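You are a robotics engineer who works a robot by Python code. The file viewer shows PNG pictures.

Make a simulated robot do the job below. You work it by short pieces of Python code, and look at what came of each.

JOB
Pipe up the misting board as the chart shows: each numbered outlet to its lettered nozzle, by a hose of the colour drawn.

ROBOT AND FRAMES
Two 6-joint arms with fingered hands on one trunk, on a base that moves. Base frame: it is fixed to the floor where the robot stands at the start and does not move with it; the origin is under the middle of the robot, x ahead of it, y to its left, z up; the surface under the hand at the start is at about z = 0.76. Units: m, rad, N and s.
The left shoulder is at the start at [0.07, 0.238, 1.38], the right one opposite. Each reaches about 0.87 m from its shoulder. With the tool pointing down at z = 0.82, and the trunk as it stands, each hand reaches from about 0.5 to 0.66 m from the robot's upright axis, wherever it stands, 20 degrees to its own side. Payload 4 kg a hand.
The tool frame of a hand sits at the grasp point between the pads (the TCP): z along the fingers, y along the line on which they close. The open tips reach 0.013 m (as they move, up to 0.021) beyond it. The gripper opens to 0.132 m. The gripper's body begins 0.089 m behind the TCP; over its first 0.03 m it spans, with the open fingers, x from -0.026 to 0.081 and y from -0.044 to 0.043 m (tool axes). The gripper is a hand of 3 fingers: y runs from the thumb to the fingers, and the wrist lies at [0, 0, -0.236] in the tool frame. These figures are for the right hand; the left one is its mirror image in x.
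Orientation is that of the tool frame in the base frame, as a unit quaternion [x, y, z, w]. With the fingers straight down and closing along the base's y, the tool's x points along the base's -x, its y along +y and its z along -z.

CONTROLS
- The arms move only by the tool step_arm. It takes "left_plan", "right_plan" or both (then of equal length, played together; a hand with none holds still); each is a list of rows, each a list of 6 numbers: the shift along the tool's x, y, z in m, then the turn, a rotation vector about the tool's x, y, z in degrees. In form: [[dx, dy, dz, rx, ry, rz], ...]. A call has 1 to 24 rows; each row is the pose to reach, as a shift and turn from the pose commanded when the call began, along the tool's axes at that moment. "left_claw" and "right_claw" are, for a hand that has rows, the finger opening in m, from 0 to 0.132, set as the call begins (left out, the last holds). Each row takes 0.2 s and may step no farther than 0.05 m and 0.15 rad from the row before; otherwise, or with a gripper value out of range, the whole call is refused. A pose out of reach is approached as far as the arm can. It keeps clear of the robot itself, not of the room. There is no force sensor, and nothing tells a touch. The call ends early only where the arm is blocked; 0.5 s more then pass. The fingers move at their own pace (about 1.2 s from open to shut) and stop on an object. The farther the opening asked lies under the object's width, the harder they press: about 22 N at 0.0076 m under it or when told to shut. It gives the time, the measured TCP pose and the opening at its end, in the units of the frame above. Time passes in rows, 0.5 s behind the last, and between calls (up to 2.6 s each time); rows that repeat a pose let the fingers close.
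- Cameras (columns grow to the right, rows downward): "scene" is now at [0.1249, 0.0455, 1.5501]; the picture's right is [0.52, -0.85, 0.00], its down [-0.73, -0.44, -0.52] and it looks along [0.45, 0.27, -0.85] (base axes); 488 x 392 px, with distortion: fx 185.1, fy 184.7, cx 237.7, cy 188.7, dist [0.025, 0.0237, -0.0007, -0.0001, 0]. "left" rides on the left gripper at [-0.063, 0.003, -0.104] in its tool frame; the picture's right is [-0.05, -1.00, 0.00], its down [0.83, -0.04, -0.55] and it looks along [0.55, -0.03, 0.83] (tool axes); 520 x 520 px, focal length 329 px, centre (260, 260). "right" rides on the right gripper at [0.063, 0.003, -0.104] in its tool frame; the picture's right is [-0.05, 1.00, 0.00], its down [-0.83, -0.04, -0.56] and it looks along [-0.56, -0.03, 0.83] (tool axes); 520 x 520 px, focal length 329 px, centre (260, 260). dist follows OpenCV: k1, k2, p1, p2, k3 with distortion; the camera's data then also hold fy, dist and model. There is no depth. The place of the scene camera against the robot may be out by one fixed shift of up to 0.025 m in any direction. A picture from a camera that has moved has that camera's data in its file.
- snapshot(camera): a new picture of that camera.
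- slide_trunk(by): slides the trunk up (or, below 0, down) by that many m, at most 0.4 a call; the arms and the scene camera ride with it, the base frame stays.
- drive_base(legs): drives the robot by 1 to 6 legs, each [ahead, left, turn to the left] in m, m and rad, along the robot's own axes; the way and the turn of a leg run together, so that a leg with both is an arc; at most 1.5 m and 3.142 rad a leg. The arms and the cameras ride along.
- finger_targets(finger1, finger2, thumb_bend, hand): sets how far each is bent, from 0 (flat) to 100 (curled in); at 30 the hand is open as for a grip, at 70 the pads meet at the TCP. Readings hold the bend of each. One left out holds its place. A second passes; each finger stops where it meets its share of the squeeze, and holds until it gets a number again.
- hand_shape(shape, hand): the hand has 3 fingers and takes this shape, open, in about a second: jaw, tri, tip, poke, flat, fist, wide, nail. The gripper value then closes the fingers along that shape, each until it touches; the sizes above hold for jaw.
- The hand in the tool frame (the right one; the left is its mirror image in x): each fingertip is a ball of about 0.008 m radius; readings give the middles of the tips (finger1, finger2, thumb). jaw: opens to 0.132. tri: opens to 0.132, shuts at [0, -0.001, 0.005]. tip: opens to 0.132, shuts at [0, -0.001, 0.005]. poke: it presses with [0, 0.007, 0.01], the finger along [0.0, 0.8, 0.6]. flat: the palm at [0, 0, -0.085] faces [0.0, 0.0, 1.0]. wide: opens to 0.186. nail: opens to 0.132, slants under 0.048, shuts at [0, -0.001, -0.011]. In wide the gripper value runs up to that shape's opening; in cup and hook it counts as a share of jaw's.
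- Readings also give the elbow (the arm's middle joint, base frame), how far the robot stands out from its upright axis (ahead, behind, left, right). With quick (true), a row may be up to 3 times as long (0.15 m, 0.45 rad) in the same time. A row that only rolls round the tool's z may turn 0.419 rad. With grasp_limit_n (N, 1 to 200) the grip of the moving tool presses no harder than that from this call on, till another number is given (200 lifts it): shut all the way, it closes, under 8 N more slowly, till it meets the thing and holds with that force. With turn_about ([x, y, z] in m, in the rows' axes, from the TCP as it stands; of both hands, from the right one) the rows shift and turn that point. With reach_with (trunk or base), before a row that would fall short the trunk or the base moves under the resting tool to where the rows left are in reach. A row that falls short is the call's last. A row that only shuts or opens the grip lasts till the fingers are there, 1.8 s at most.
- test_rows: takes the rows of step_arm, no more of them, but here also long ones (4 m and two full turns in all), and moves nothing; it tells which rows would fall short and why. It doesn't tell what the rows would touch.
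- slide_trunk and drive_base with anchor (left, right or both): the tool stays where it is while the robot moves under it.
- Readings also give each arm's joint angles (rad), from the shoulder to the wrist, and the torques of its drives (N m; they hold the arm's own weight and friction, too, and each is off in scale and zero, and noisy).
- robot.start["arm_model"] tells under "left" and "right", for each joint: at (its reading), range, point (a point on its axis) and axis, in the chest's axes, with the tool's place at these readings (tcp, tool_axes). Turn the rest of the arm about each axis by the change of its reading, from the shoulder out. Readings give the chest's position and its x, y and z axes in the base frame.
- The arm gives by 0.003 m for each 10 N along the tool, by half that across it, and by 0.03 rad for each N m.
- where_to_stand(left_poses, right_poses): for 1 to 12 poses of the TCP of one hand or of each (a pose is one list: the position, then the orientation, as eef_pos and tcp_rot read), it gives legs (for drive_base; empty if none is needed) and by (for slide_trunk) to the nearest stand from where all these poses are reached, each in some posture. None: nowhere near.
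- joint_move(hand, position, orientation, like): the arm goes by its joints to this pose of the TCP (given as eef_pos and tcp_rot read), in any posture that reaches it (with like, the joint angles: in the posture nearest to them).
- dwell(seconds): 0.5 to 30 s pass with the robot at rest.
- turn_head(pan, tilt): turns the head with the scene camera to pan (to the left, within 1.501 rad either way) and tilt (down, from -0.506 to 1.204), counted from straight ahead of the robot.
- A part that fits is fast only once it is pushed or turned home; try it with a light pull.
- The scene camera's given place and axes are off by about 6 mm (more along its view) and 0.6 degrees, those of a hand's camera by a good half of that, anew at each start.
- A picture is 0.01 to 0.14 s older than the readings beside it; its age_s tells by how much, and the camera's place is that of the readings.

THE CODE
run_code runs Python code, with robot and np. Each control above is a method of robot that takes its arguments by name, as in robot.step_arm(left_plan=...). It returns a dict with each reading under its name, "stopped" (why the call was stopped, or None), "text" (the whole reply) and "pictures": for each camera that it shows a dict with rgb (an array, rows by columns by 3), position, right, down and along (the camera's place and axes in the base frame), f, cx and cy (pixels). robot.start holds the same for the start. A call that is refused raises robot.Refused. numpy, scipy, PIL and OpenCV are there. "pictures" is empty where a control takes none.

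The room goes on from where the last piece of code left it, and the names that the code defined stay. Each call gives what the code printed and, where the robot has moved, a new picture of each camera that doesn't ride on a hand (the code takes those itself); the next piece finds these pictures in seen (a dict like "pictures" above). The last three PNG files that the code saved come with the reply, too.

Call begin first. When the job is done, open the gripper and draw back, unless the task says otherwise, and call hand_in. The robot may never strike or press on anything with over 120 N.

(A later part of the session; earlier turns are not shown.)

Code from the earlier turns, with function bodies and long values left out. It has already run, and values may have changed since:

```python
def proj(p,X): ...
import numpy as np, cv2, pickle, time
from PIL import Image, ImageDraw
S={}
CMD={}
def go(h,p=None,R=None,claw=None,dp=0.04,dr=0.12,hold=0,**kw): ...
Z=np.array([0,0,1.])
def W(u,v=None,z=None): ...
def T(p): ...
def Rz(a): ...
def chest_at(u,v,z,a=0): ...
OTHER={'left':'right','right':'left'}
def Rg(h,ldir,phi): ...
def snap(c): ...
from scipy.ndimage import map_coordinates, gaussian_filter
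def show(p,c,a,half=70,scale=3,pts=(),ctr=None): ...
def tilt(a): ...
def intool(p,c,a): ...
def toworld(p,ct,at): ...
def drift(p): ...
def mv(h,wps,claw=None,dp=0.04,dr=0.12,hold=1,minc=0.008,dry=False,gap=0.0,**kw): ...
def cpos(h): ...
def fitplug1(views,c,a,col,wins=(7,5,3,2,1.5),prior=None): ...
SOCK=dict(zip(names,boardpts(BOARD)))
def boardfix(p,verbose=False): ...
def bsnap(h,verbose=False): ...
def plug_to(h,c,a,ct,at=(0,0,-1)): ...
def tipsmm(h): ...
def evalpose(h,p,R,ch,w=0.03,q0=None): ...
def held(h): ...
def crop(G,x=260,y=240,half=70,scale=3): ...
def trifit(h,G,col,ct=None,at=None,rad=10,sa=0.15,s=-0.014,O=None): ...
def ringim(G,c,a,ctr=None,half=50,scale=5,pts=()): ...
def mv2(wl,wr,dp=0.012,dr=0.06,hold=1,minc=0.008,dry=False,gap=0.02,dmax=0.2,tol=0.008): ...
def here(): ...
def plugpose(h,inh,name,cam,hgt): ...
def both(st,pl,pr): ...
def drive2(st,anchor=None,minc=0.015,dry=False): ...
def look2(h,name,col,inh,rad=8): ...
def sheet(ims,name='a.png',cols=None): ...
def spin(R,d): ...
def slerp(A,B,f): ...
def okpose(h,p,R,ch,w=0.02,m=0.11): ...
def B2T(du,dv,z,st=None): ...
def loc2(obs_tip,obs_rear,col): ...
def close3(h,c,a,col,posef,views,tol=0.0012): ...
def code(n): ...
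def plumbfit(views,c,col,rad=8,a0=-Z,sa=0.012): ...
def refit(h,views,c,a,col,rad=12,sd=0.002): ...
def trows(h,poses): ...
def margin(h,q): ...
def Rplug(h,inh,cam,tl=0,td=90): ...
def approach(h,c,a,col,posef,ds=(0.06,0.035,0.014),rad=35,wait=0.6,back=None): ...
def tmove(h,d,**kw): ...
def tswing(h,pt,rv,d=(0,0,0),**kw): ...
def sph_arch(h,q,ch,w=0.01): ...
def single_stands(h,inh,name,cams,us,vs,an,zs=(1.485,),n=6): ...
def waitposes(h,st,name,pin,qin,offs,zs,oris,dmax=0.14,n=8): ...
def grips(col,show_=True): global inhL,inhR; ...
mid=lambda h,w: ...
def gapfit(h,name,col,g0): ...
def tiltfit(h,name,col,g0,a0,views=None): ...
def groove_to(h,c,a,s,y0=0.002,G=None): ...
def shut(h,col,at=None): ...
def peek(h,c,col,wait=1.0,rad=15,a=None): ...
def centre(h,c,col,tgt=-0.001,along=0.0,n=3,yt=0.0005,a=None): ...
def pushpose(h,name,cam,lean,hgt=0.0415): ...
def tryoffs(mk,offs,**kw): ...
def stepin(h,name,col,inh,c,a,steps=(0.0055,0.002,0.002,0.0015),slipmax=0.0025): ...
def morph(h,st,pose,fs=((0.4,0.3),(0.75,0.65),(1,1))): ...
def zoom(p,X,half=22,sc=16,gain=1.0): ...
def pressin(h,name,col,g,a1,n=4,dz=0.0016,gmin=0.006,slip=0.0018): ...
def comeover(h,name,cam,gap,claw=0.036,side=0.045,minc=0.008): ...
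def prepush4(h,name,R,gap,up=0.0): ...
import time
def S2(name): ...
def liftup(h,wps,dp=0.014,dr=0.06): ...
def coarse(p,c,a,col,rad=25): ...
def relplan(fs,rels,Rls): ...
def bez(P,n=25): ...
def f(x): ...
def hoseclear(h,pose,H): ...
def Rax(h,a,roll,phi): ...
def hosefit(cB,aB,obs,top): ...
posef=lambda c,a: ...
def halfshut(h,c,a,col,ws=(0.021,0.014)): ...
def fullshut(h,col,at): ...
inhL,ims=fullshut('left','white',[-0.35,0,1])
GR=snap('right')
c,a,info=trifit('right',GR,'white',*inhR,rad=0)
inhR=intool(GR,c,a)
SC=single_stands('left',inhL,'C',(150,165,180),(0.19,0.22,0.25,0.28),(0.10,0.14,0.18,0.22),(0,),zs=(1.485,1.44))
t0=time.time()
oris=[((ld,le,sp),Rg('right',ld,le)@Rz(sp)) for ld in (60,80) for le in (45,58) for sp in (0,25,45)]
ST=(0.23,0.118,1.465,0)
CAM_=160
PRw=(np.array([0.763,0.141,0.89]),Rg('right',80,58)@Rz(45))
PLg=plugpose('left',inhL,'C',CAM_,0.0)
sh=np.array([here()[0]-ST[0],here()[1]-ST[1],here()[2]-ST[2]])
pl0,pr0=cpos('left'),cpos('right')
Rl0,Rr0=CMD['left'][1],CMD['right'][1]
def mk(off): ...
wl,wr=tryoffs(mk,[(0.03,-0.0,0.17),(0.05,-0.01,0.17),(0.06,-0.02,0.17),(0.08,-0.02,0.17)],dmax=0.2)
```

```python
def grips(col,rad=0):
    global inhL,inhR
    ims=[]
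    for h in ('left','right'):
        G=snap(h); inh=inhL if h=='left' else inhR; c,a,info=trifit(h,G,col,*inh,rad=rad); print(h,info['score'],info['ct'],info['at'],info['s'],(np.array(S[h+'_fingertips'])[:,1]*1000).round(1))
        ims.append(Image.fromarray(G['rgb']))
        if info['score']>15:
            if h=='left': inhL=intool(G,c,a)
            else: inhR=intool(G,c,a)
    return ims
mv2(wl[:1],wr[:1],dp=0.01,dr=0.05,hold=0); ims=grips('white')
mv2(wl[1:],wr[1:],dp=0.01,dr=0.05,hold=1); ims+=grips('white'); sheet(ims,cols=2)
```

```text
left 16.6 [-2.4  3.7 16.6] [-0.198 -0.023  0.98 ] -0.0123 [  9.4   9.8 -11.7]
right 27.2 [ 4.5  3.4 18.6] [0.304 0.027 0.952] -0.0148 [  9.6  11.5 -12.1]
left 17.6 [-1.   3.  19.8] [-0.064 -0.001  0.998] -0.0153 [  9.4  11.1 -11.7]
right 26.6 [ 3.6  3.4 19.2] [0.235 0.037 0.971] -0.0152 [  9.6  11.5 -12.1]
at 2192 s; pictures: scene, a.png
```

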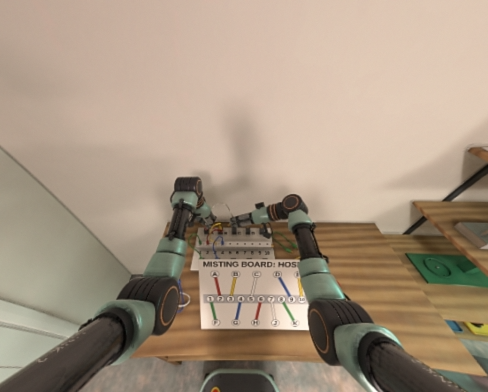

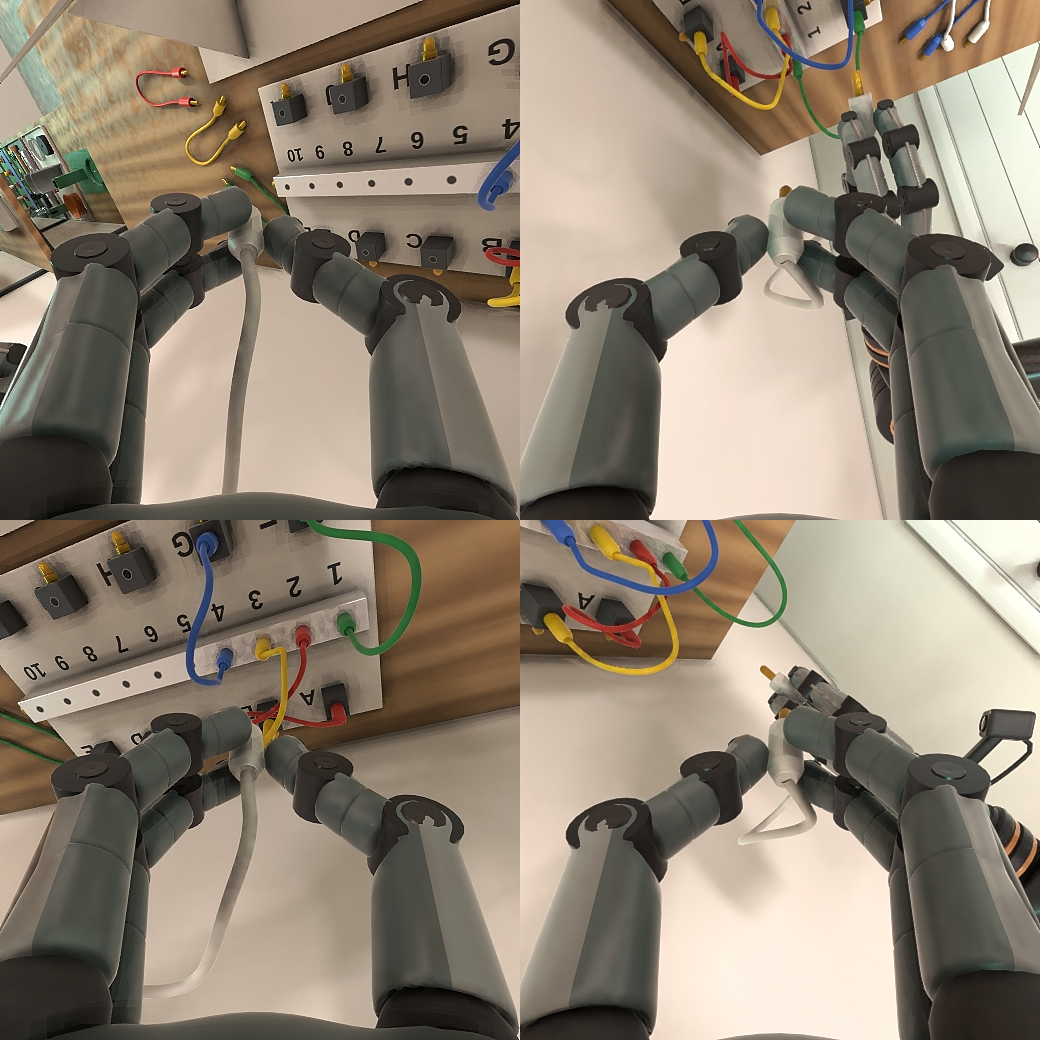

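```python
drive2((0.165,0.118,1.465,0)); print(cpos('left'),cpos('right'))
PLg=plugpose('left',inhL,'C',CAM_,0.0)
wl,wr=[(PLg[0]+[-0.008,-0.008,0.125],PLg[1])],[(PRw[0]+[-0.008,-0.008,0.125],PRw[1])]
mv2(wl,wr,dp=0.012,dr=0.04,hold=0); drive2(ST,anchor='both'); ims=grips('white'); sheet(ims)
```

```text
at [ 0.164  0.119  1.464 -0.573]
[0.7745 0.2524 1.0105] [0.7473 0.1298 1.0595]
order turn fails reach left [ 0.48 -0.2   0.    1.18 -0.16 -1.6  -1.84] 0.062
order move fails reach left [ 0.47 -0.19  0.    1.19 -0.16 -1.61 -1.84] 0.062
Traceback (most recent call last):
  File "code446", line 4, in <module>
    mv2(wl,wr,dp=0.012,dr=0.04,hold=0); drive2(ST,anchor='both'); ims=grips('white'); sheet(ims)
                                        ~~~~~~^^^^^^^^^^^^^^^^^^
Stop: drive refused
at 2200 s; pictures: scene
```

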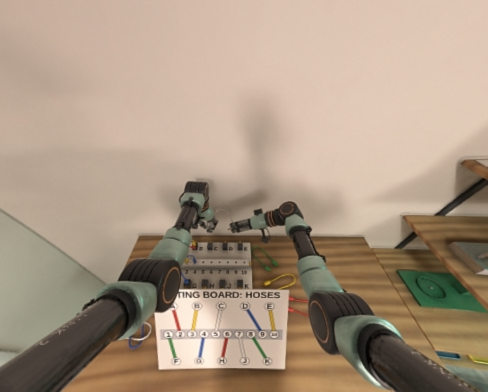

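```python
for st in ((0.225,0.10,1.465,0),(0.23,0.105,1.475,0),(0.225,0.108,1.47,0)):
    for cam in (160,150):
        P=plugpose('left',inhL,'C',cam,0.0); both(st,P,PRw); both(st,(P[0]+[0,0,0.12],P[1]),(PRw[0]+[0,0,0.12],PRw[1]))
    print(drive2(st,anchor='both',dry=True))
```

```text
(0.225, 0.1, 1.465, 0) True L ([0.62, -0.11, 0.0, 0.55, -0.08, -1.11, -1.82], 0.22, 0.055, 'wall') R ([0.53, -0.13, 0.0, 0.48, 1.06, -1.05, -2.72], 0.17, 0.062, 'chart') gap 0.047 d 0.136
(0.225, 0.1, 1.465, 0) True L ([0.47, -0.14, 0.0, 1.18, -0.11, -1.6, -1.86], 0.15, 0.055, 'wall') R ([0.3, -0.18, 0.0, 1.24, 0.83, -1.36, -2.25], 0.07, 0.067, 'chart') gap 0.047 d 0.136
(0.225, 0.1, 1.465, 0) True L ([0.63, -0.11, 0.0, 0.53, -0.06, -1.11, -2.01], 0.23, 0.051, 'wall') R ([0.53, -0.13, 0.0, 0.48, 1.06, -1.05, -2.72], 0.17, 0.062, 'chart') gap 0.047 d 0.136
(0.225, 0.1, 1.465, 0) True L ([0.48, -0.14, 0.0, 1.17, -0.09, -1.6, -2.04], 0.16, 0.051, 'wall') R ([0.3, -0.18, 0.0, 1.24, 0.83, -1.36, -2.25], 0.07, 0.067, 'chart') gap 0.047 d 0.136
order turn fails reach right [ 0.3  -0.16  0.    1.26  0.85 -1.38 -2.25] 0.062
order move fails reach right [ 0.31 -0.17  0.    1.25  0.84 -1.38 -2.25] 0.062
drive None None
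None
(0.23, 0.105, 1.475, 0) True L ([0.63, -0.12, 0.0, 0.49, -0.09, -1.07, -1.81], 0.22, 0.055, 'wall') R ([0.55, -0.12, 0.0, 0.41, 1.1, -1.03, -2.78], 0.19, 0.072, 'chart') gap 0.047 d 0.136
(0.23, 0.105, 1.475, 0) True L ([0.46, -0.15, 0.0, 1.17, -0.12, -1.57, -1.86], 0.13, 0.055, 'wall') R ([0.28, -0.17, 0.0, 1.23, 0.84, -1.35, -2.28], 0.09, 0.072, 'chart') gap 0.047 d 0.136
(0.23, 0.105, 1.475, 0) True L ([0.64, -0.11, 0.0, 0.47, -0.07, -1.06, -2.0], 0.23, 0.051, 'wall') R ([0.55, -0.12, 0.0, 0.41, 1.1, -1.03, -2.78], 0.19, 0.072, 'chart') gap 0.047 d 0.136
(0.23, 0.105, 1.475, 0) True L ([0.46, -0.15, 0.0, 1.16, -0.1, -1.57, -2.03], 0.14, 0.051, 'wall') R ([0.28, -0.17, 0.0, 1.23, 0.84, -1.35, -2.28], 0.09, 0.072, 'chart') gap 0.047 d 0.136
order turn fails reach right [ 0.25 -0.16  0.    1.3   0.85 -1.38 -2.26] 0.062
order move fails reach right [ 0.3  -0.16  0.    1.23  0.86 -1.37 -2.27] 0.062
drive None None
None
(0.225, 0.108, 1.47, 0) True L ([0.65, -0.12, 0.0, 0.47, -0.09, -1.07, -1.81], 0.22, 0.055, 'wall') R ([0.55, -0.12, 0.0, 0.42, 1.09, -1.04, -2.76], 0.2, 0.068, 'chart') gap 0.047 d 0.136
(0.225, 0.108, 1.47, 0) True L ([0.47, -0.16, 0.0, 1.16, -0.12, -1.58, -1.85], 0.14, 0.055, 'wall') R ([0.3, -0.16, 0.0, 1.23, 0.85, -1.36, -2.27], 0.09, 0.07, 'chart') gap 0.047 d 0.136
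(0.225, 0.108, 1.47, 0) True L ([0.67, -0.12, 0.0, 0.44, -0.07, -1.06, -1.99], 0.23, 0.051, 'wall') R ([0.55, -0.12, 0.0, 0.42, 1.09, -1.04, -2.76], 0.2, 0.068, 'chart') gap 0.047 d 0.136
(0.225, 0.108, 1.47, 0) True L ([0.48, -0.15, 0.0, 1.15, -0.11, -1.58, -2.03], 0.14, 0.051, 'wall') R ([0.3, -0.16, 0.0, 1.23, 0.85, -1.36, -2.27], 0.09, 0.07, 'chart') gap 0.047 d 0.136
order turn fails reach left [ 0.45 -0.18  0.    1.21 -0.15 -1.6  -1.85] 0.062
order move fails reach right [ 0.27 -0.16  0.    1.28  0.85 -1.39 -2.26] 0.062
drive None None
None
at 2200 s; pictures: none, as the robot has not moved
```

```python
drive2((0.19,0.108,1.465,0),anchor='both')
wl,wr=[(PLg[0]+[-0.002,-0.004,0.06],PLg[1])],[(PRw[0]+[-0.002,-0.004,0.06],PRw[1])]
mv2(wl,wr,dp=0.012,dr=0.04,hold=0); ST=(0.222,0.107,1.465,0); drive2(ST,anchor='both'); ims=grips('white'); sheet([i.resize((780,780)) for i in ims])
```

```text
at [0.191 0.103 1.465 0.   ]
at [ 0.222  0.109  1.465 -0.115]
left 16.5 [-3.9  3.2 15.7] [-0.339 -0.108  0.934] -0.0116 [  9.4  11.1 -11.7]
right 22.4 [ 1.9  2.9 20.3] [ 0.121 -0.005  0.993] -0.0159 [  9.6  11.3 -12.1]
at 2209 s; pictures: scene, a.png
```

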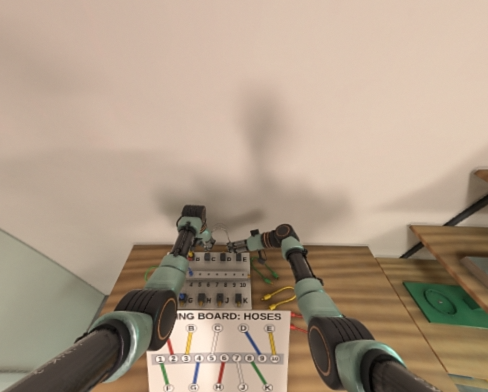

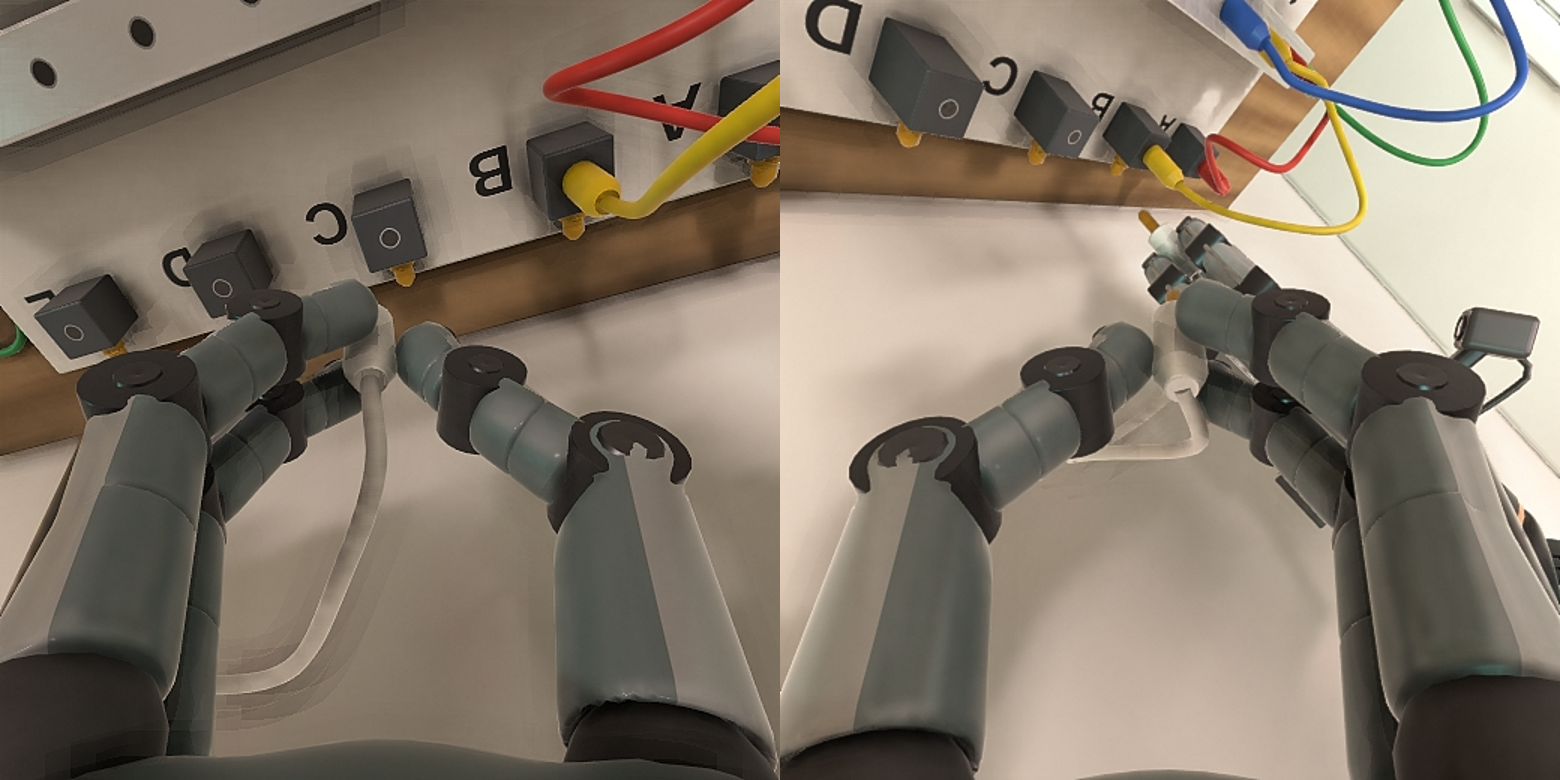

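```python
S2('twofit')
G=bsnap('left'); O=bsnap('right'); print(len(G.get('holes',[])),len(O.get('holes',[])))
c,a=toworld(G,np.array([-0.002,0.003,0.019]),np.array([-0.13,-0.03,0.99])); print(c,a,proj(O,W(c+0.0138*a)),proj(O,W(c)))
c1,a1,info=trifit('left',G,'white',[-0.002,0.003,0.019],[-0.13,-0.03,0.99],rad=0,O=O); print(c1,a1,info)
sheet([ringim(O,c1,a1,half=36,scale=8),ringim(G,c1,a1,half=54,scale=5),ringim(O,c,a,half=36,scale=8)])
```

```text
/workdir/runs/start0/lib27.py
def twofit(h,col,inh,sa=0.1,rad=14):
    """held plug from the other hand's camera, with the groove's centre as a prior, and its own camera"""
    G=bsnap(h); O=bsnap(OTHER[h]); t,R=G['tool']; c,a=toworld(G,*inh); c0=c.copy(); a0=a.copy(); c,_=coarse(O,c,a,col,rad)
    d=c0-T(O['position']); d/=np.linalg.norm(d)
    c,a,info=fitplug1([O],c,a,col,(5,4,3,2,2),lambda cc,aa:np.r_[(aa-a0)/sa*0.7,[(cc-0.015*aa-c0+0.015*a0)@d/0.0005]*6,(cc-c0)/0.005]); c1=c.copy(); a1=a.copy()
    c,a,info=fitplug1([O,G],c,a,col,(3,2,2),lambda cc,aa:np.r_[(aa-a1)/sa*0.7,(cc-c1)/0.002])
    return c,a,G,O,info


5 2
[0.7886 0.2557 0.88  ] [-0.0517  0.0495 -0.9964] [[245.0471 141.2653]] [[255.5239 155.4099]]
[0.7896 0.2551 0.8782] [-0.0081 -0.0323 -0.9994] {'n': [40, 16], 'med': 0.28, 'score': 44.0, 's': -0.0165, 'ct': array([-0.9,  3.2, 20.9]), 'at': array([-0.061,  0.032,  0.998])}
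at 2209 s; pictures: a.png
```

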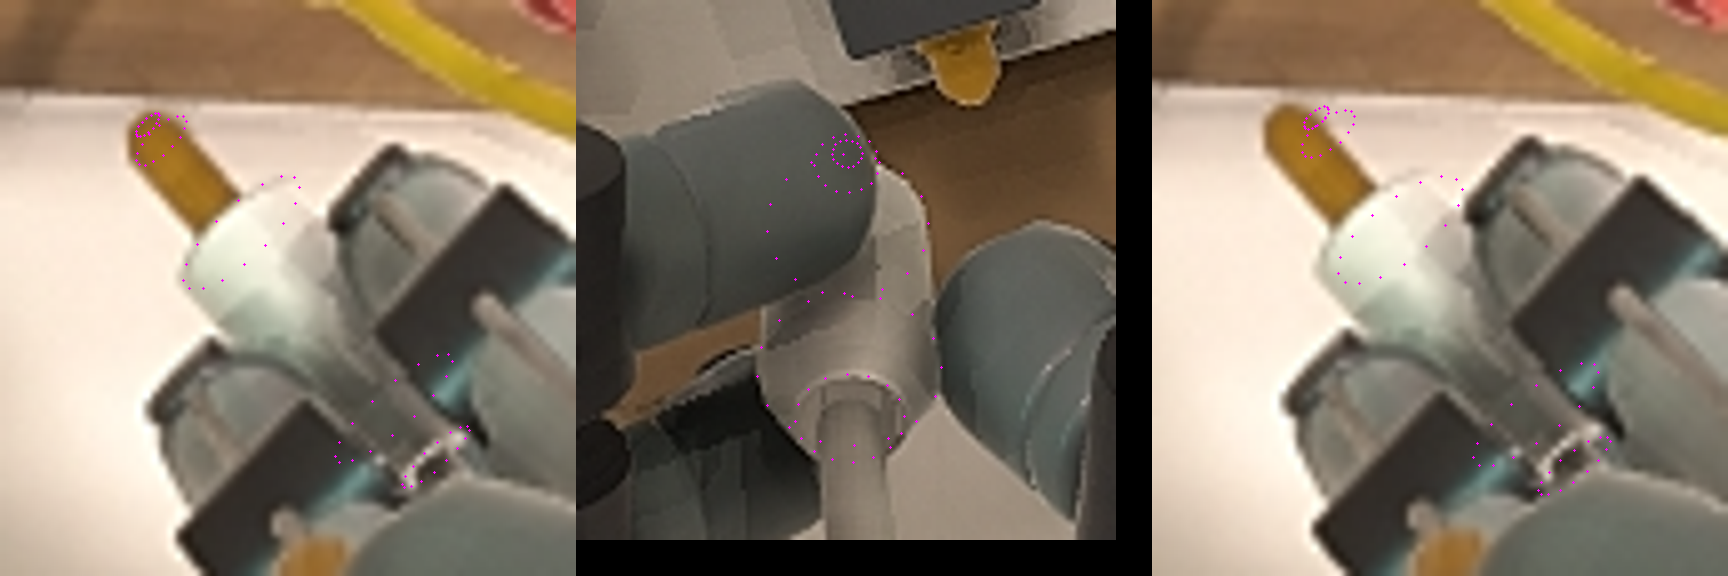

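```python
inhL=intool(G,c1,a1); P=plugpose('left',inhL,'C',CAM_,0.016)
mv2([P],[(PRw[0]+[0,0,0.012],PRw[1])],dp=0.008,dr=0.03,hold=3,minc=0.003)
def look3(h,name,col,inh):
    G=bsnap(h); O=bsnap(OTHER[h]); c,a,info=trifit(h,G,col,*inh,rad=0,O=O,sa=0.08); inh=intool(G,c,a)
    print('tip',((c+0.0138*a-SOCK[name])*1000).round(1),'tilt',float(tilt(a)[0]),a.round(3),'inh',(inh[0]*1000).round(1),inh[1].round(2),'t-cmd',(drift(G)*1000).round(1),info['score'],len(G.get('holes',[])),len(O.get('holes',[])))
    return c,a,inh,[ringim(O,c,a,ctr=SOCK[name]+[0,0,0.016],half=36,scale=7,pts=[SOCK[name]]),ringim(G,c,a,half=50,scale=5,pts=[SOCK[name]])],O,G
c,a,inh2,ims,O,G=look3('left','C','white',inhL); c,a,inh2,ims2,O,G=look2('left','C','white',inh2,rad=4); sheet(ims+ims2+[Image.fromarray(G['rgb']),Image.fromarray(O['rgb'])],cols=3)
```

```text
tip [-0.5 -0.5 16.3] tilt 2.4 [-0.037  0.019 -0.999] inh [-1.5  3.1 20.1] [-0.1   0.03  0.99] t-cmd [ 0.7 -1.  -0.5] 45.4 2 1
tip [ 1.  -1.2 14.7] tilt 1.5 inh [-0.2  3.3 21.7] [-0.09  0.04  1.  ] t-cmd [ 0.7 -1.  -0.5] 44.2 [-0.1 -0.   0.1 -0.1 -0.4  0.1] 2 1
at 2212 s; pictures: scene, a.png
```

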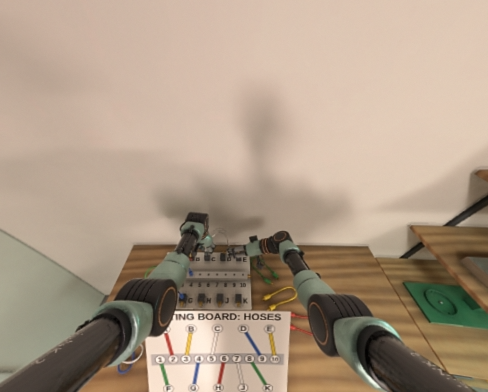

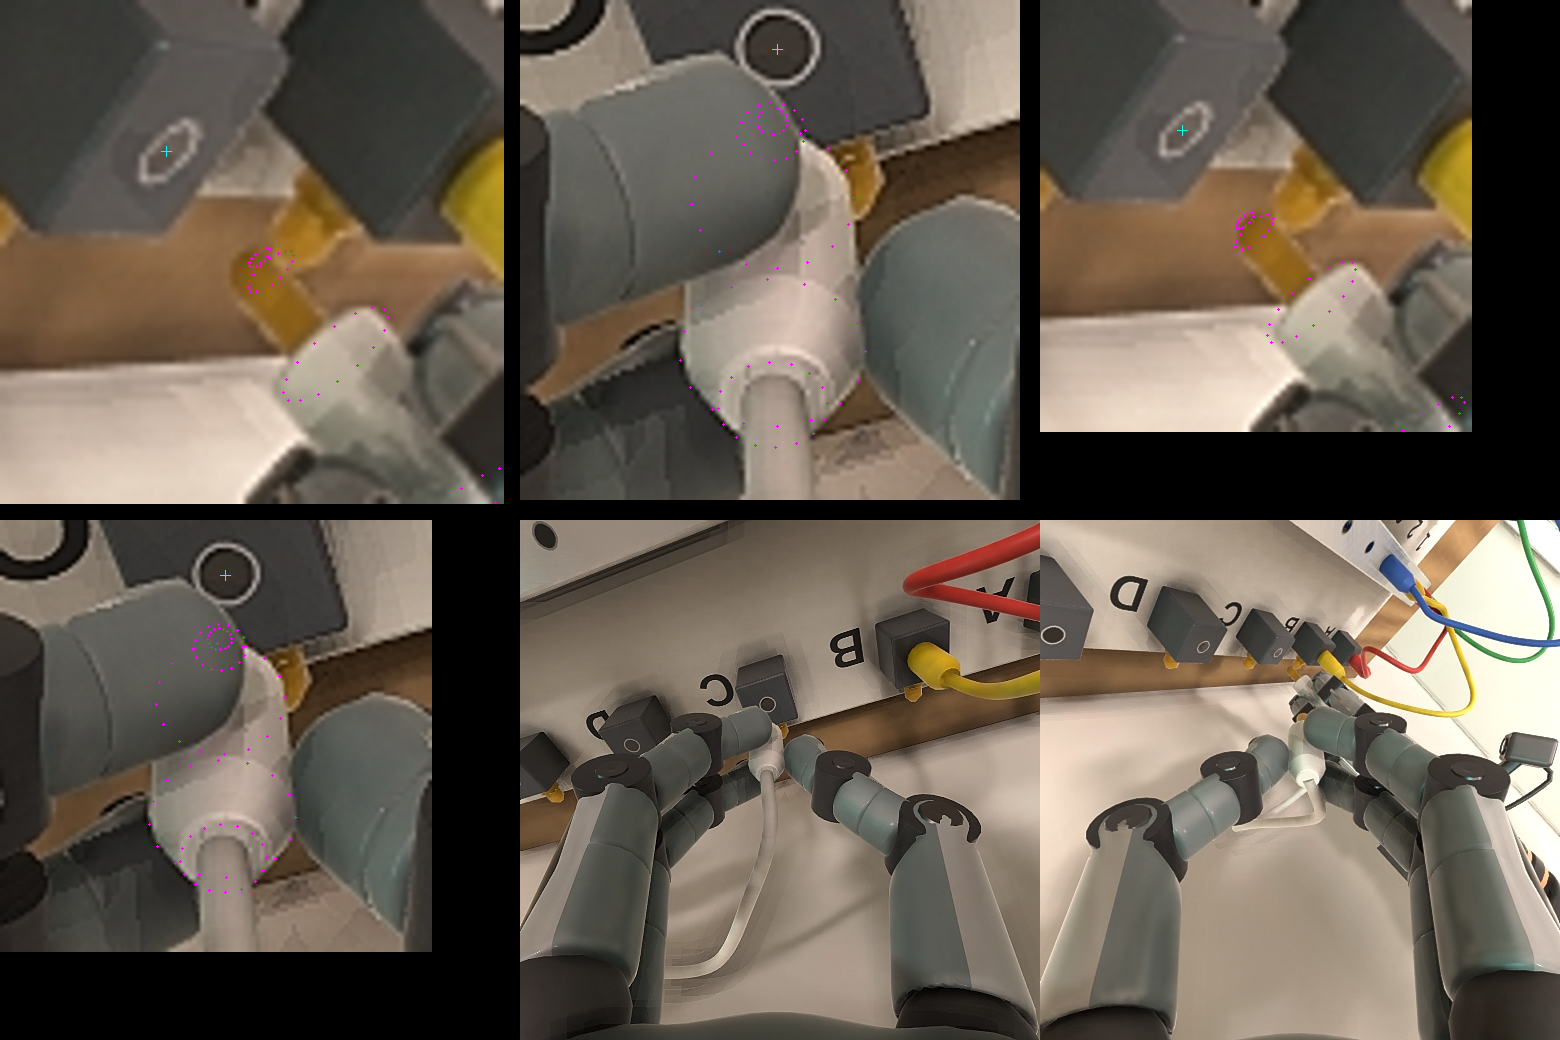

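```python
def hover(h,name,col,inh,c,a,hs=(0.007,0.0025,0.0025),rad=2):
    for i,hg in enumerate(hs):
        wp=plug_to(h,c,a,SOCK[name]+[0,0,hg+0.0138]) if tilt(a)[0]>2.0 and i==0 else (cpos(h)+SOCK[name]+[0,0,hg]-(c+0.0138*a),None)
        mv(h,[wp],dp=0.004,dr=0.03,hold=2,minc=0.003); c,a,inh,ims,O,G=look2(h,name,col,inh,rad=rad); e=c+0.0138*a-SOCK[name]
        if i>0 and np.linalg.norm(e[:2])<0.0009: break
    return c,a,inh,[ringim(O,c,a,ctr=SOCK[name]+[0,0,0.01],half=25,scale=12,pts=[SOCK[name]]),ringim(G,c,a,half=50,scale=6,pts=[SOCK[name]])]
c,a,inhL,ims=hover('left','C','white',inh2,c,a); sheet(ims)
```

```text
tip [0.8 2.3 5.8] tilt 0.5 inh [ 0.5  3.4 22. ] [-0.06  0.04  1.  ] t-cmd [ 0.6  1.8 -1.5] 43.6 [-0.4  1.   0.1 -0.8 -0.4  0.4] 0 1
tip [-0.3 -2.3  3.6] tilt 3.3 inh [-0.3  4.  22.4] [-0.07  0.09  0.99] t-cmd [1.4 0.4 0.1] 43.9 [ 0.  -0.5  0.1  0.3 -0.1  0.4] 0 1
tip [1.1 1.  1.6] tilt 2.7 inh [ 0.1  3.8 22.9] [-0.07  0.08  0.99] t-cmd [ 2.   1.3 -0.3] 46.3 [-0.  -0.2  0.1  0.1 -0.2  0.5] 0 1
at 2214 s; pictures: scene, a.png
```

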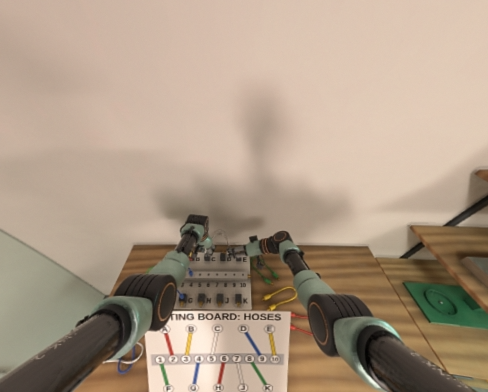

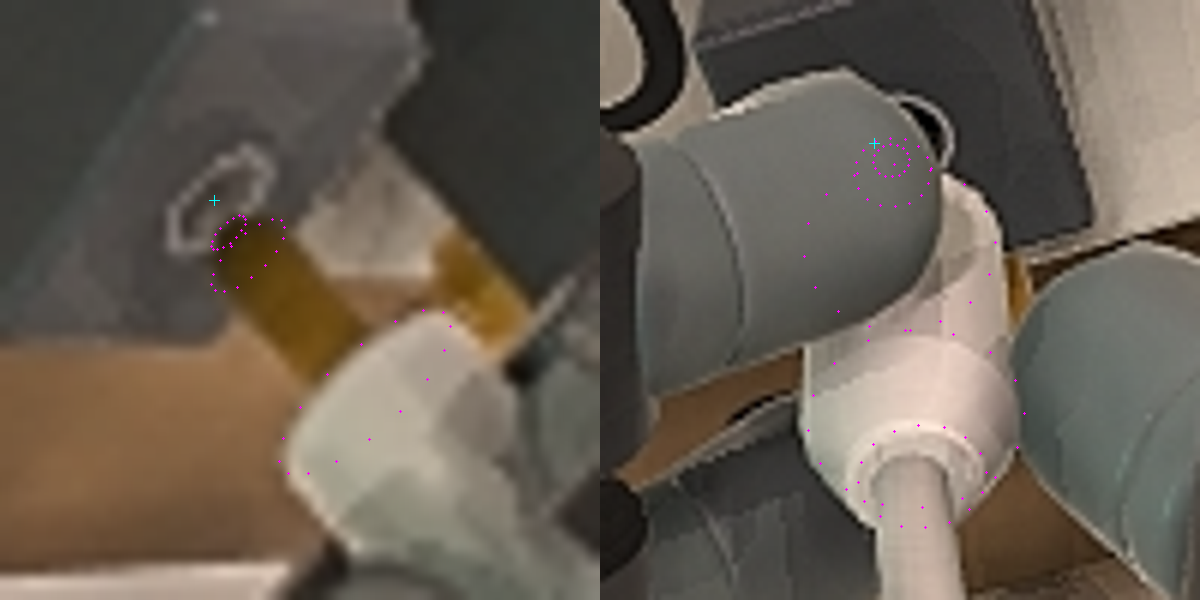

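```python
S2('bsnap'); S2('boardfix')
from scipy.ndimage import map_coordinates
def ringshift(p,name,rad=7,r0=0.00385):
    g=gaussian_filter(p['rgb'].astype(float).mean(2),0.5); th=np.linspace(0,2*np.pi,72,endpoint=False); cs=np.stack([np.cos(th),np.sin(th),0*th],1); best=(-1,None)
    P=[proj(p,np.array([W(SOCK[name]+r*x) for x in cs])) for r in (r0-0.0009,r0,r0+0.0009)]
    for dx in np.arange(-rad,rad+.1,0.25):
        for dy in np.arange(-rad,rad+.1,0.25):
            v=[map_coordinates(g,[q[:,1]+dy,q[:,0]+dx],order=1) for q in P]; s=np.clip(v[1]-np.maximum(v[0],v[2]),0,40).sum()
            if s>best[0]: best=(s,np.array([dx,dy]))
    return best
G=bsnap('left'); s,d=ringshift(G,'C'); print(s,d); O=bsnap('right'); print(ringshift(O,'C'))
```

```text
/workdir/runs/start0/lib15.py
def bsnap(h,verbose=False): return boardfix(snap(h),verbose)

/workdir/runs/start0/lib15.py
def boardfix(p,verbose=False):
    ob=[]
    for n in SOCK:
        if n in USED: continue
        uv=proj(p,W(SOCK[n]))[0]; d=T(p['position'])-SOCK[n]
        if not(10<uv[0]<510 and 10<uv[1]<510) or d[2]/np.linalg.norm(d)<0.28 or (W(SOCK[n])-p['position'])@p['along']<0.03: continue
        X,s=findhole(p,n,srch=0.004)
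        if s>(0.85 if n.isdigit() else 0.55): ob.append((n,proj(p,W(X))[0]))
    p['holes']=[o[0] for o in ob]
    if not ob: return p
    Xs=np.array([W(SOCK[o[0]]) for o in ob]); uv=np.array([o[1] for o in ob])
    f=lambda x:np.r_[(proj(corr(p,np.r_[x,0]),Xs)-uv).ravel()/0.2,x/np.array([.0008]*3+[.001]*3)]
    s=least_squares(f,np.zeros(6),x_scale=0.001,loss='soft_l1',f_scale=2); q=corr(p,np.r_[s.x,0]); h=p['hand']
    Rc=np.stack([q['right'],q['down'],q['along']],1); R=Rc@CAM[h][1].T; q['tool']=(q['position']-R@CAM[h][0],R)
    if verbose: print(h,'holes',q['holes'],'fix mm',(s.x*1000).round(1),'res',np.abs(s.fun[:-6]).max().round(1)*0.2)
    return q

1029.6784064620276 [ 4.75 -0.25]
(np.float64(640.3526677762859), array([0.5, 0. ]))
at 2214 s; pictures: none, as the robot has not moved
```

```python
TARGET=None; LASTFIX={}
def shiftcam(p,dpos):
    q=dict(p); q['position']=p['position']+dpos; q['tool']=(p['tool'][0]+dpos,p['tool'][1]); return q
def bsnap(h,verbose=False):
    raw=snap(h); p=boardfix(raw,verbose)
    if TARGET is None: return p
    X=W(SOCK[TARGET]); uv=proj(p,X)[0]
    if not(15<uv[0]<505 and 15<uv[1]<505): return p
    if TARGET not in p['holes']:
        L=LASTFIX.get(h)
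        if L is not None and L[0]==TARGET and np.linalg.norm(L[1]-raw['position'])<0.04 and np.allclose(L[3],here()[:2],atol=0.002):
            # keep the socket where the last good fix put it, relative to the raw pose
            q=shiftcam(raw,L[2]); q['holes']=p['holes']; p=q; rad=2.5
        else: rad=6
        s,d=ringshift(p,TARGET,rad=rad)
        if s<520 or np.abs(d).max()>=rad: return p
        z=(X-p['position'])@p['along']; p=shiftcam(p,-(d[0]*p['right']+d[1]*p['down'])*z/p['f']); p['holes']=p['holes']+['arc']
    d=proj(p,X)[0]-proj(raw,X)[0]; z=(X-raw['position'])@raw['along']; dz=z-(X-p['position'])@p['along']
    LASTFIX[h]=(TARGET,raw['position'].copy(),-(d[0]*raw['right']+d[1]*raw['down'])*z/raw['f'],here()[:2])
    return p
TARGET='C'
c,a,inh2,ims,O,G=look3('left','C','white',inhL); c,a,inh2,ims2,O,G=look2('left','C','white',inh2,rad=1); print(G['holes'],O['holes'])
sheet([ringim(O,c,a,ctr=SOCK['C']+[0,0,0.01],half=25,scale=12,pts=[SOCK['C']]),ringim(G,c,a,half=50,scale=6,pts=[SOCK['C']])])
```

```text
tip [0.1 0.2 3.6] tilt 0.4 [ 0.006 -0.004 -1.   ] inh [-0.8  3.2 20.8] [-0.05  0.04  1.  ] t-cmd [ 1.4 -0.9 -0.3] 44.2 1 2
tip [ 0.3 -0.4  2. ] tilt 2.1 inh [ 0.   3.6 22.4] [-0.09  0.05  0.99] t-cmd [ 1.4 -0.9 -0.3] 47.2 [-0.1 -0.1  0.2  0.  -0.3  0.2] 1 2
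['arc'] ['D', 'arc']
at 2214 s; pictures: a.png
```

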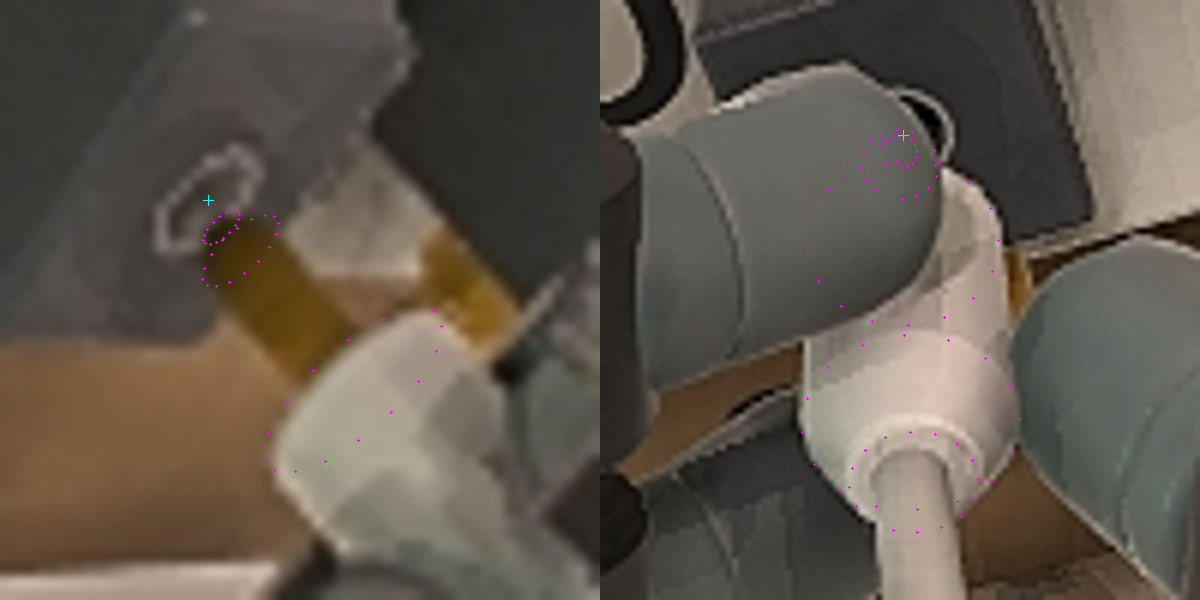

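```python
inhL=inh2; c1,a1,ims=stepin('left','C','white',inhL,c,a,steps=(0.0045,0.002,0.002,0.0015)); g=c1[2]-SOCK['C'][2]; sheet(ims,cols=4)
```

```text
gap [ 0.4 -0.3 11.7] axis [-0.045  0.026 -0.999] 44.5 ct [ 0.6  3.  21.1] [-0.11  0.03  0.99] t-cmd [ 0.6 -1.6 -1.4] tq 6.05 [  9.4  11.1 -11.7]
   rigid gap 10.3 tool off [-0.7 -0.6]
gap [ 0.8 -0.3 11.5] axis [-0.072  0.028 -0.997] 40.0 ct [-0.6  3.4 20.8] [-0.14  0.03  0.99] t-cmd [ 1.8 -1.8  0.2] tq 5.72 [  9.4  11.1 -11.7]
   rigid gap 9.9 tool off [ 1.1 -0.7]
gap [ 0.6 -0.5 11.7] axis [-0.048  0.051 -0.998] 35.2 ct [ 1.2  4.6 18.5] [-0.12  0.    0.99] t-cmd [ 1.1 -0.7  0. ] tq 4.89 [  9.4  10.3 -11.7]
   rigid gap 7.7 tool off [-0.2  1. ]
at 2223 s; pictures: scene, a.png
```

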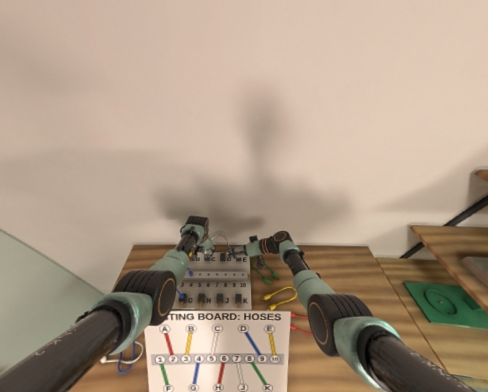

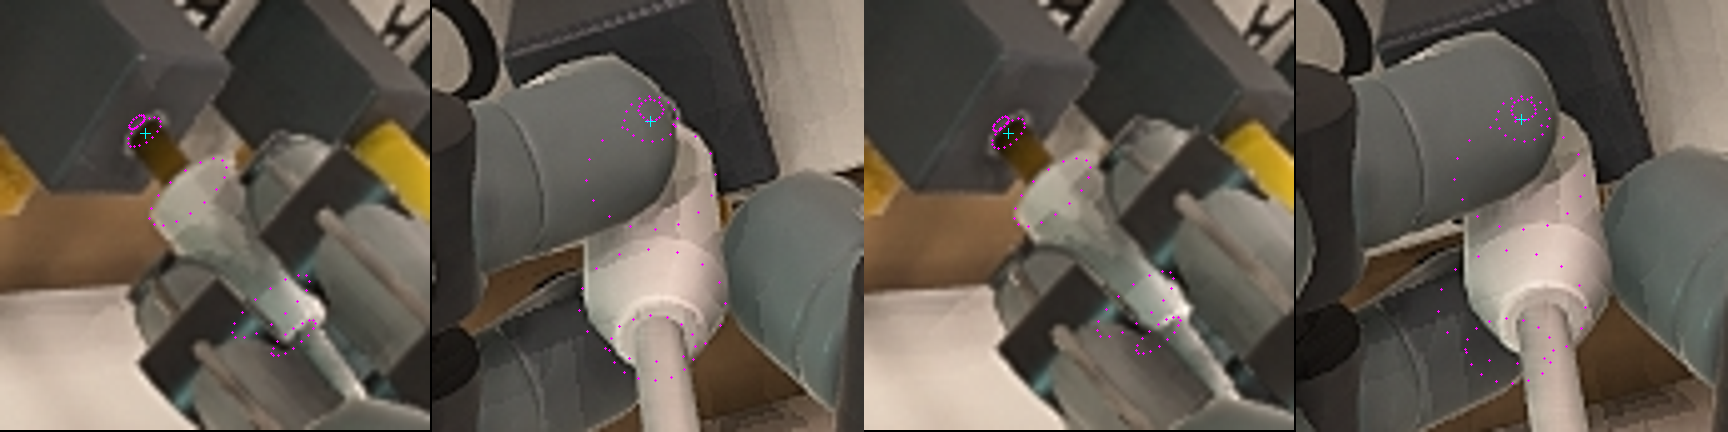

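```python
G=bsnap('left'); O=bsnap('right'); print(G['holes'],O['holes'],LASTFIX)
sheet([zoom(O,SOCK['C']+[0,0,0.016],half=34,sc=12,gain=1.5),zoom(G,SOCK['C']+[0,0,0.016],half=58,sc=7,gain=1.3)])
```

```text
[] ['D', 'arc'] {'left': ('C', array([0.6253, 0.4665, 0.9476]), array([ 0.    , -0.0024, -0.    ]), (np.float64(0.2221439490045407), np.float64(0.10905391290856102))), 'right': ('C', array([0.6621, 0.2211, 0.9231]), array([ 0.0015, -0.0008, -0.0017]), (np.float64(0.2221439490045407), np.float64(0.10905391290856102)))}
at 2226 s; pictures: a.png
```

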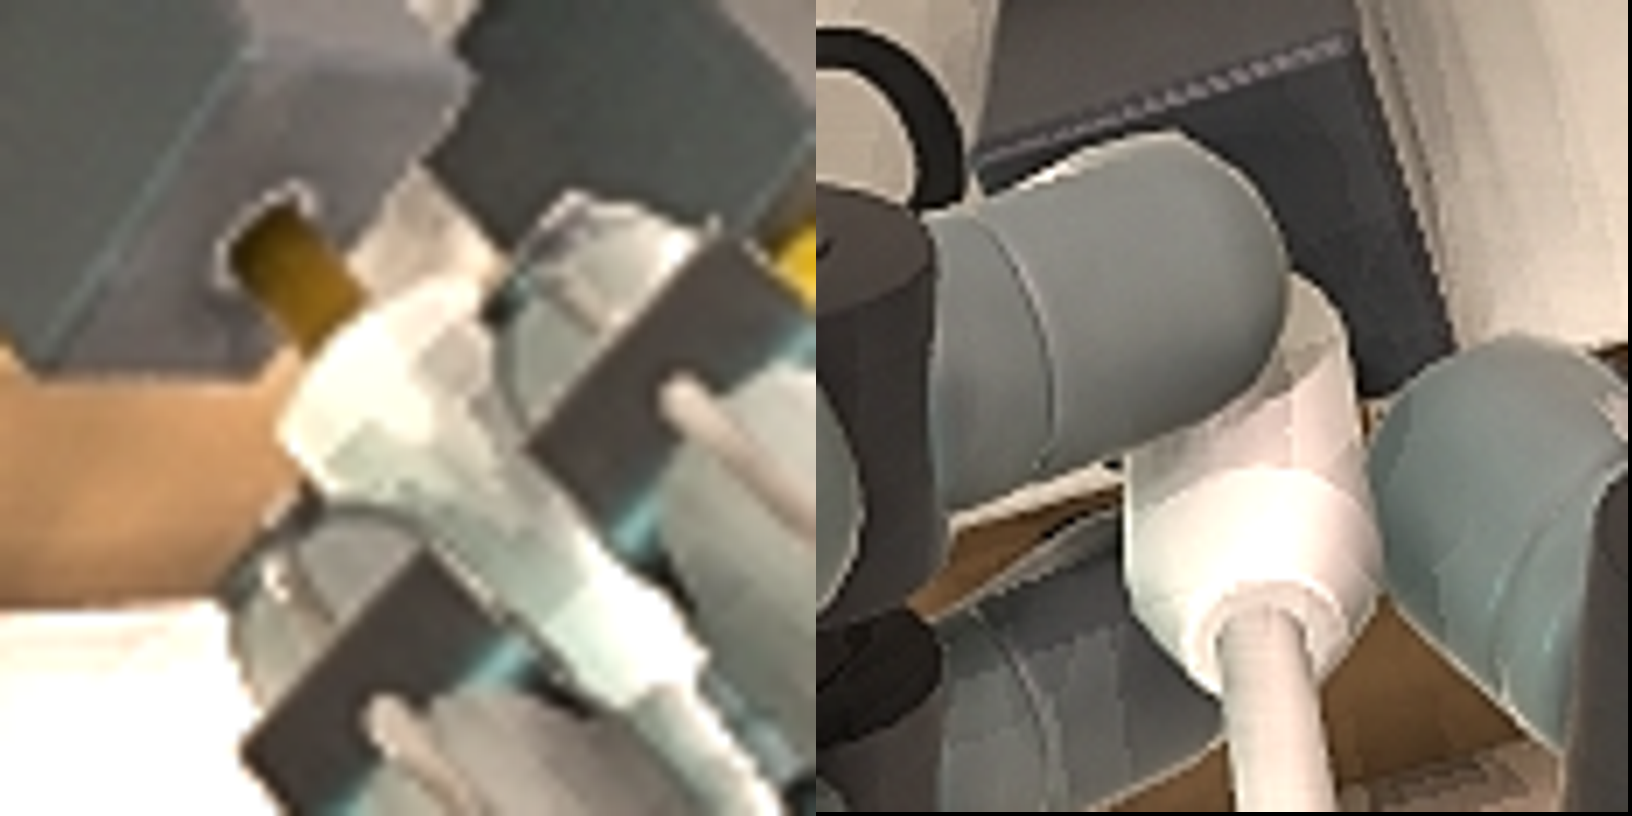

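```python
def gapfit(h,name,col,g0,a0=-Z):
    """gap from the other hand's camera alone: the axis runs through the hole"""
    O=bsnap(OTHER[h]); best=None; a0=np.array(a0,float)/np.linalg.norm(a0); d=SOCK[name]-T(O['position']); d[2]=0; d/=np.linalg.norm(d)
    for dg in (0,-0.0015,0.0015):
        c0=SOCK[name]-a0*(g0+dg)/abs(a0[2])
        r=fitplug1([O],c0,a0,col,(4,3,2,2),lambda cc,aa:np.r_[[*((cc+aa*(cc[2]-SOCK[name][2])/abs(aa[2])-SOCK[name])[:2]/0.0004)]*4,(aa-a0)/0.15,[(aa-a0)@d/0.02]*4])
        if best is None or r[2]['score']>best[2]['score']: best=r
    c1,a1,info=best; G=snap(h); g=c1[2]-SOCK[name][2]
    print('gap %.1f'%(g*1000),a1.round(3),info['score'],'tool',((T(G['tool'][0])-SOCK[name])*1000).round(1),'tq',S[h+'_joint torques'][3],(np.array(S[h+'_fingertips'])[:,1]*1000).round(1))
    return g,a1,[ringim(O,c1,a1,ctr=SOCK[name]+[0,0,0.016],half=32,scale=6,pts=[SOCK[name]]),crop(G,260,235,64,3)]
g,a1,ims=gapfit('left','C','white',0.011)
mv('left',[(cpos('left')+[0,0,0.0006],None)],dp=0.001,hold=1,minc=0.003)
go('left',claw=0.0022,hold=2,grasp_limit_n=11); print(S['left_width']); g,a1,im=gapfit('left','C','white',g,a1); ims+=im
for k in range(2):
    mv('left',[(cpos('left')+[0,0,-0.0018],None)],dp=0.002,hold=2,minc=0.003); g,a1,im=gapfit('left','C','white',g-0.0008,a1); ims+=im
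sheet(ims,cols=4)
```

```text
gap 11.4 [-0.03   0.016 -0.999] 20.7 tool [ 0.3  6.3 30.1] tq 4.89 [  9.4  10.3 -11.7]
0.0019
gap 11.8 [-0.028  0.018 -0.999] 17.2 tool [-0.1  6.1 30.2] tq 5.32 [ 7.1 10.9 -8.6]
gap 10.0 [-0.027  0.019 -0.999] 20.6 tool [ 0.3  4.4 30.3] tq 4.84 [ 7.1 10.9 -9.1]
gap 9.1 [-0.028  0.019 -0.999] 19.0 tool [-0.   5.  28.4] tq 3.85 [ 7.1 10.9 -7.3]
at 2237 s; pictures: scene, a.png
```

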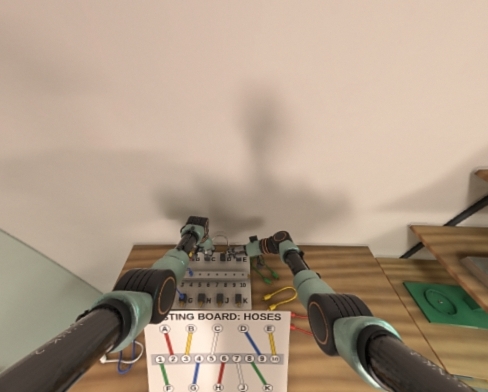

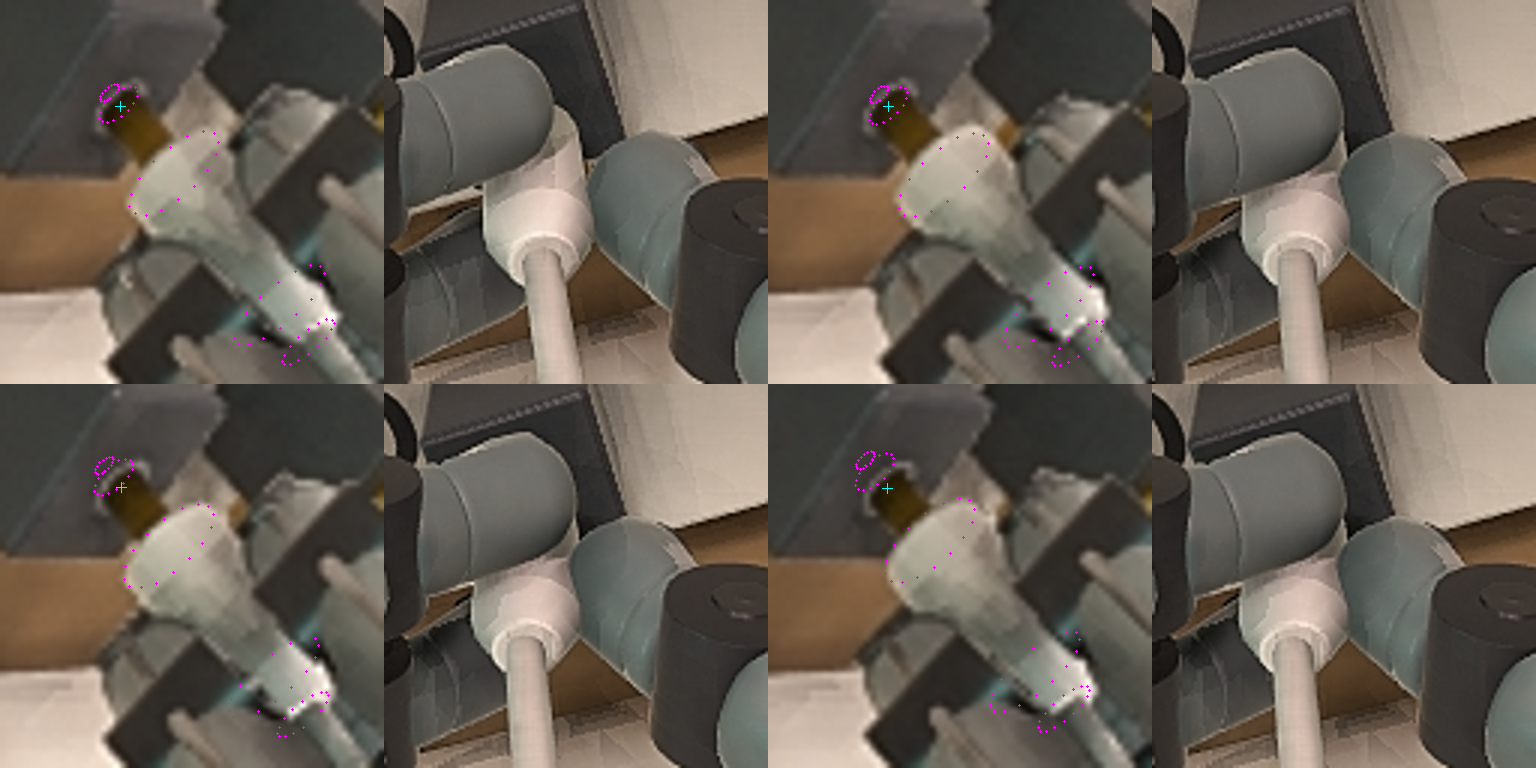

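```python
ims=[]
for k in range(3):
    mv('left',[(cpos('left')+[0,0,-0.0017],None)],dp=0.002,hold=2,minc=0.003); gp=g; g,a1,im=gapfit('left','C','white',g-0.001,a1); ims+=im
    if g<0.006 or gp-g<0.0004 or held('left')<0.014: break
sheet(ims,cols=4)
```

```text
gap 6.8 [-0.028  0.019 -0.999] 16.9 tool [-0.5  6.1 25.8] tq 5.14 [ 7.1 10.9 -7.3]
gap 5.8 [-0.033  0.021 -0.999] 16.8 tool [-0.2  4.6 25. ] tq 3.76 [ 7.1  9.1 -7.3]
at 2241 s; pictures: scene, a.png
```

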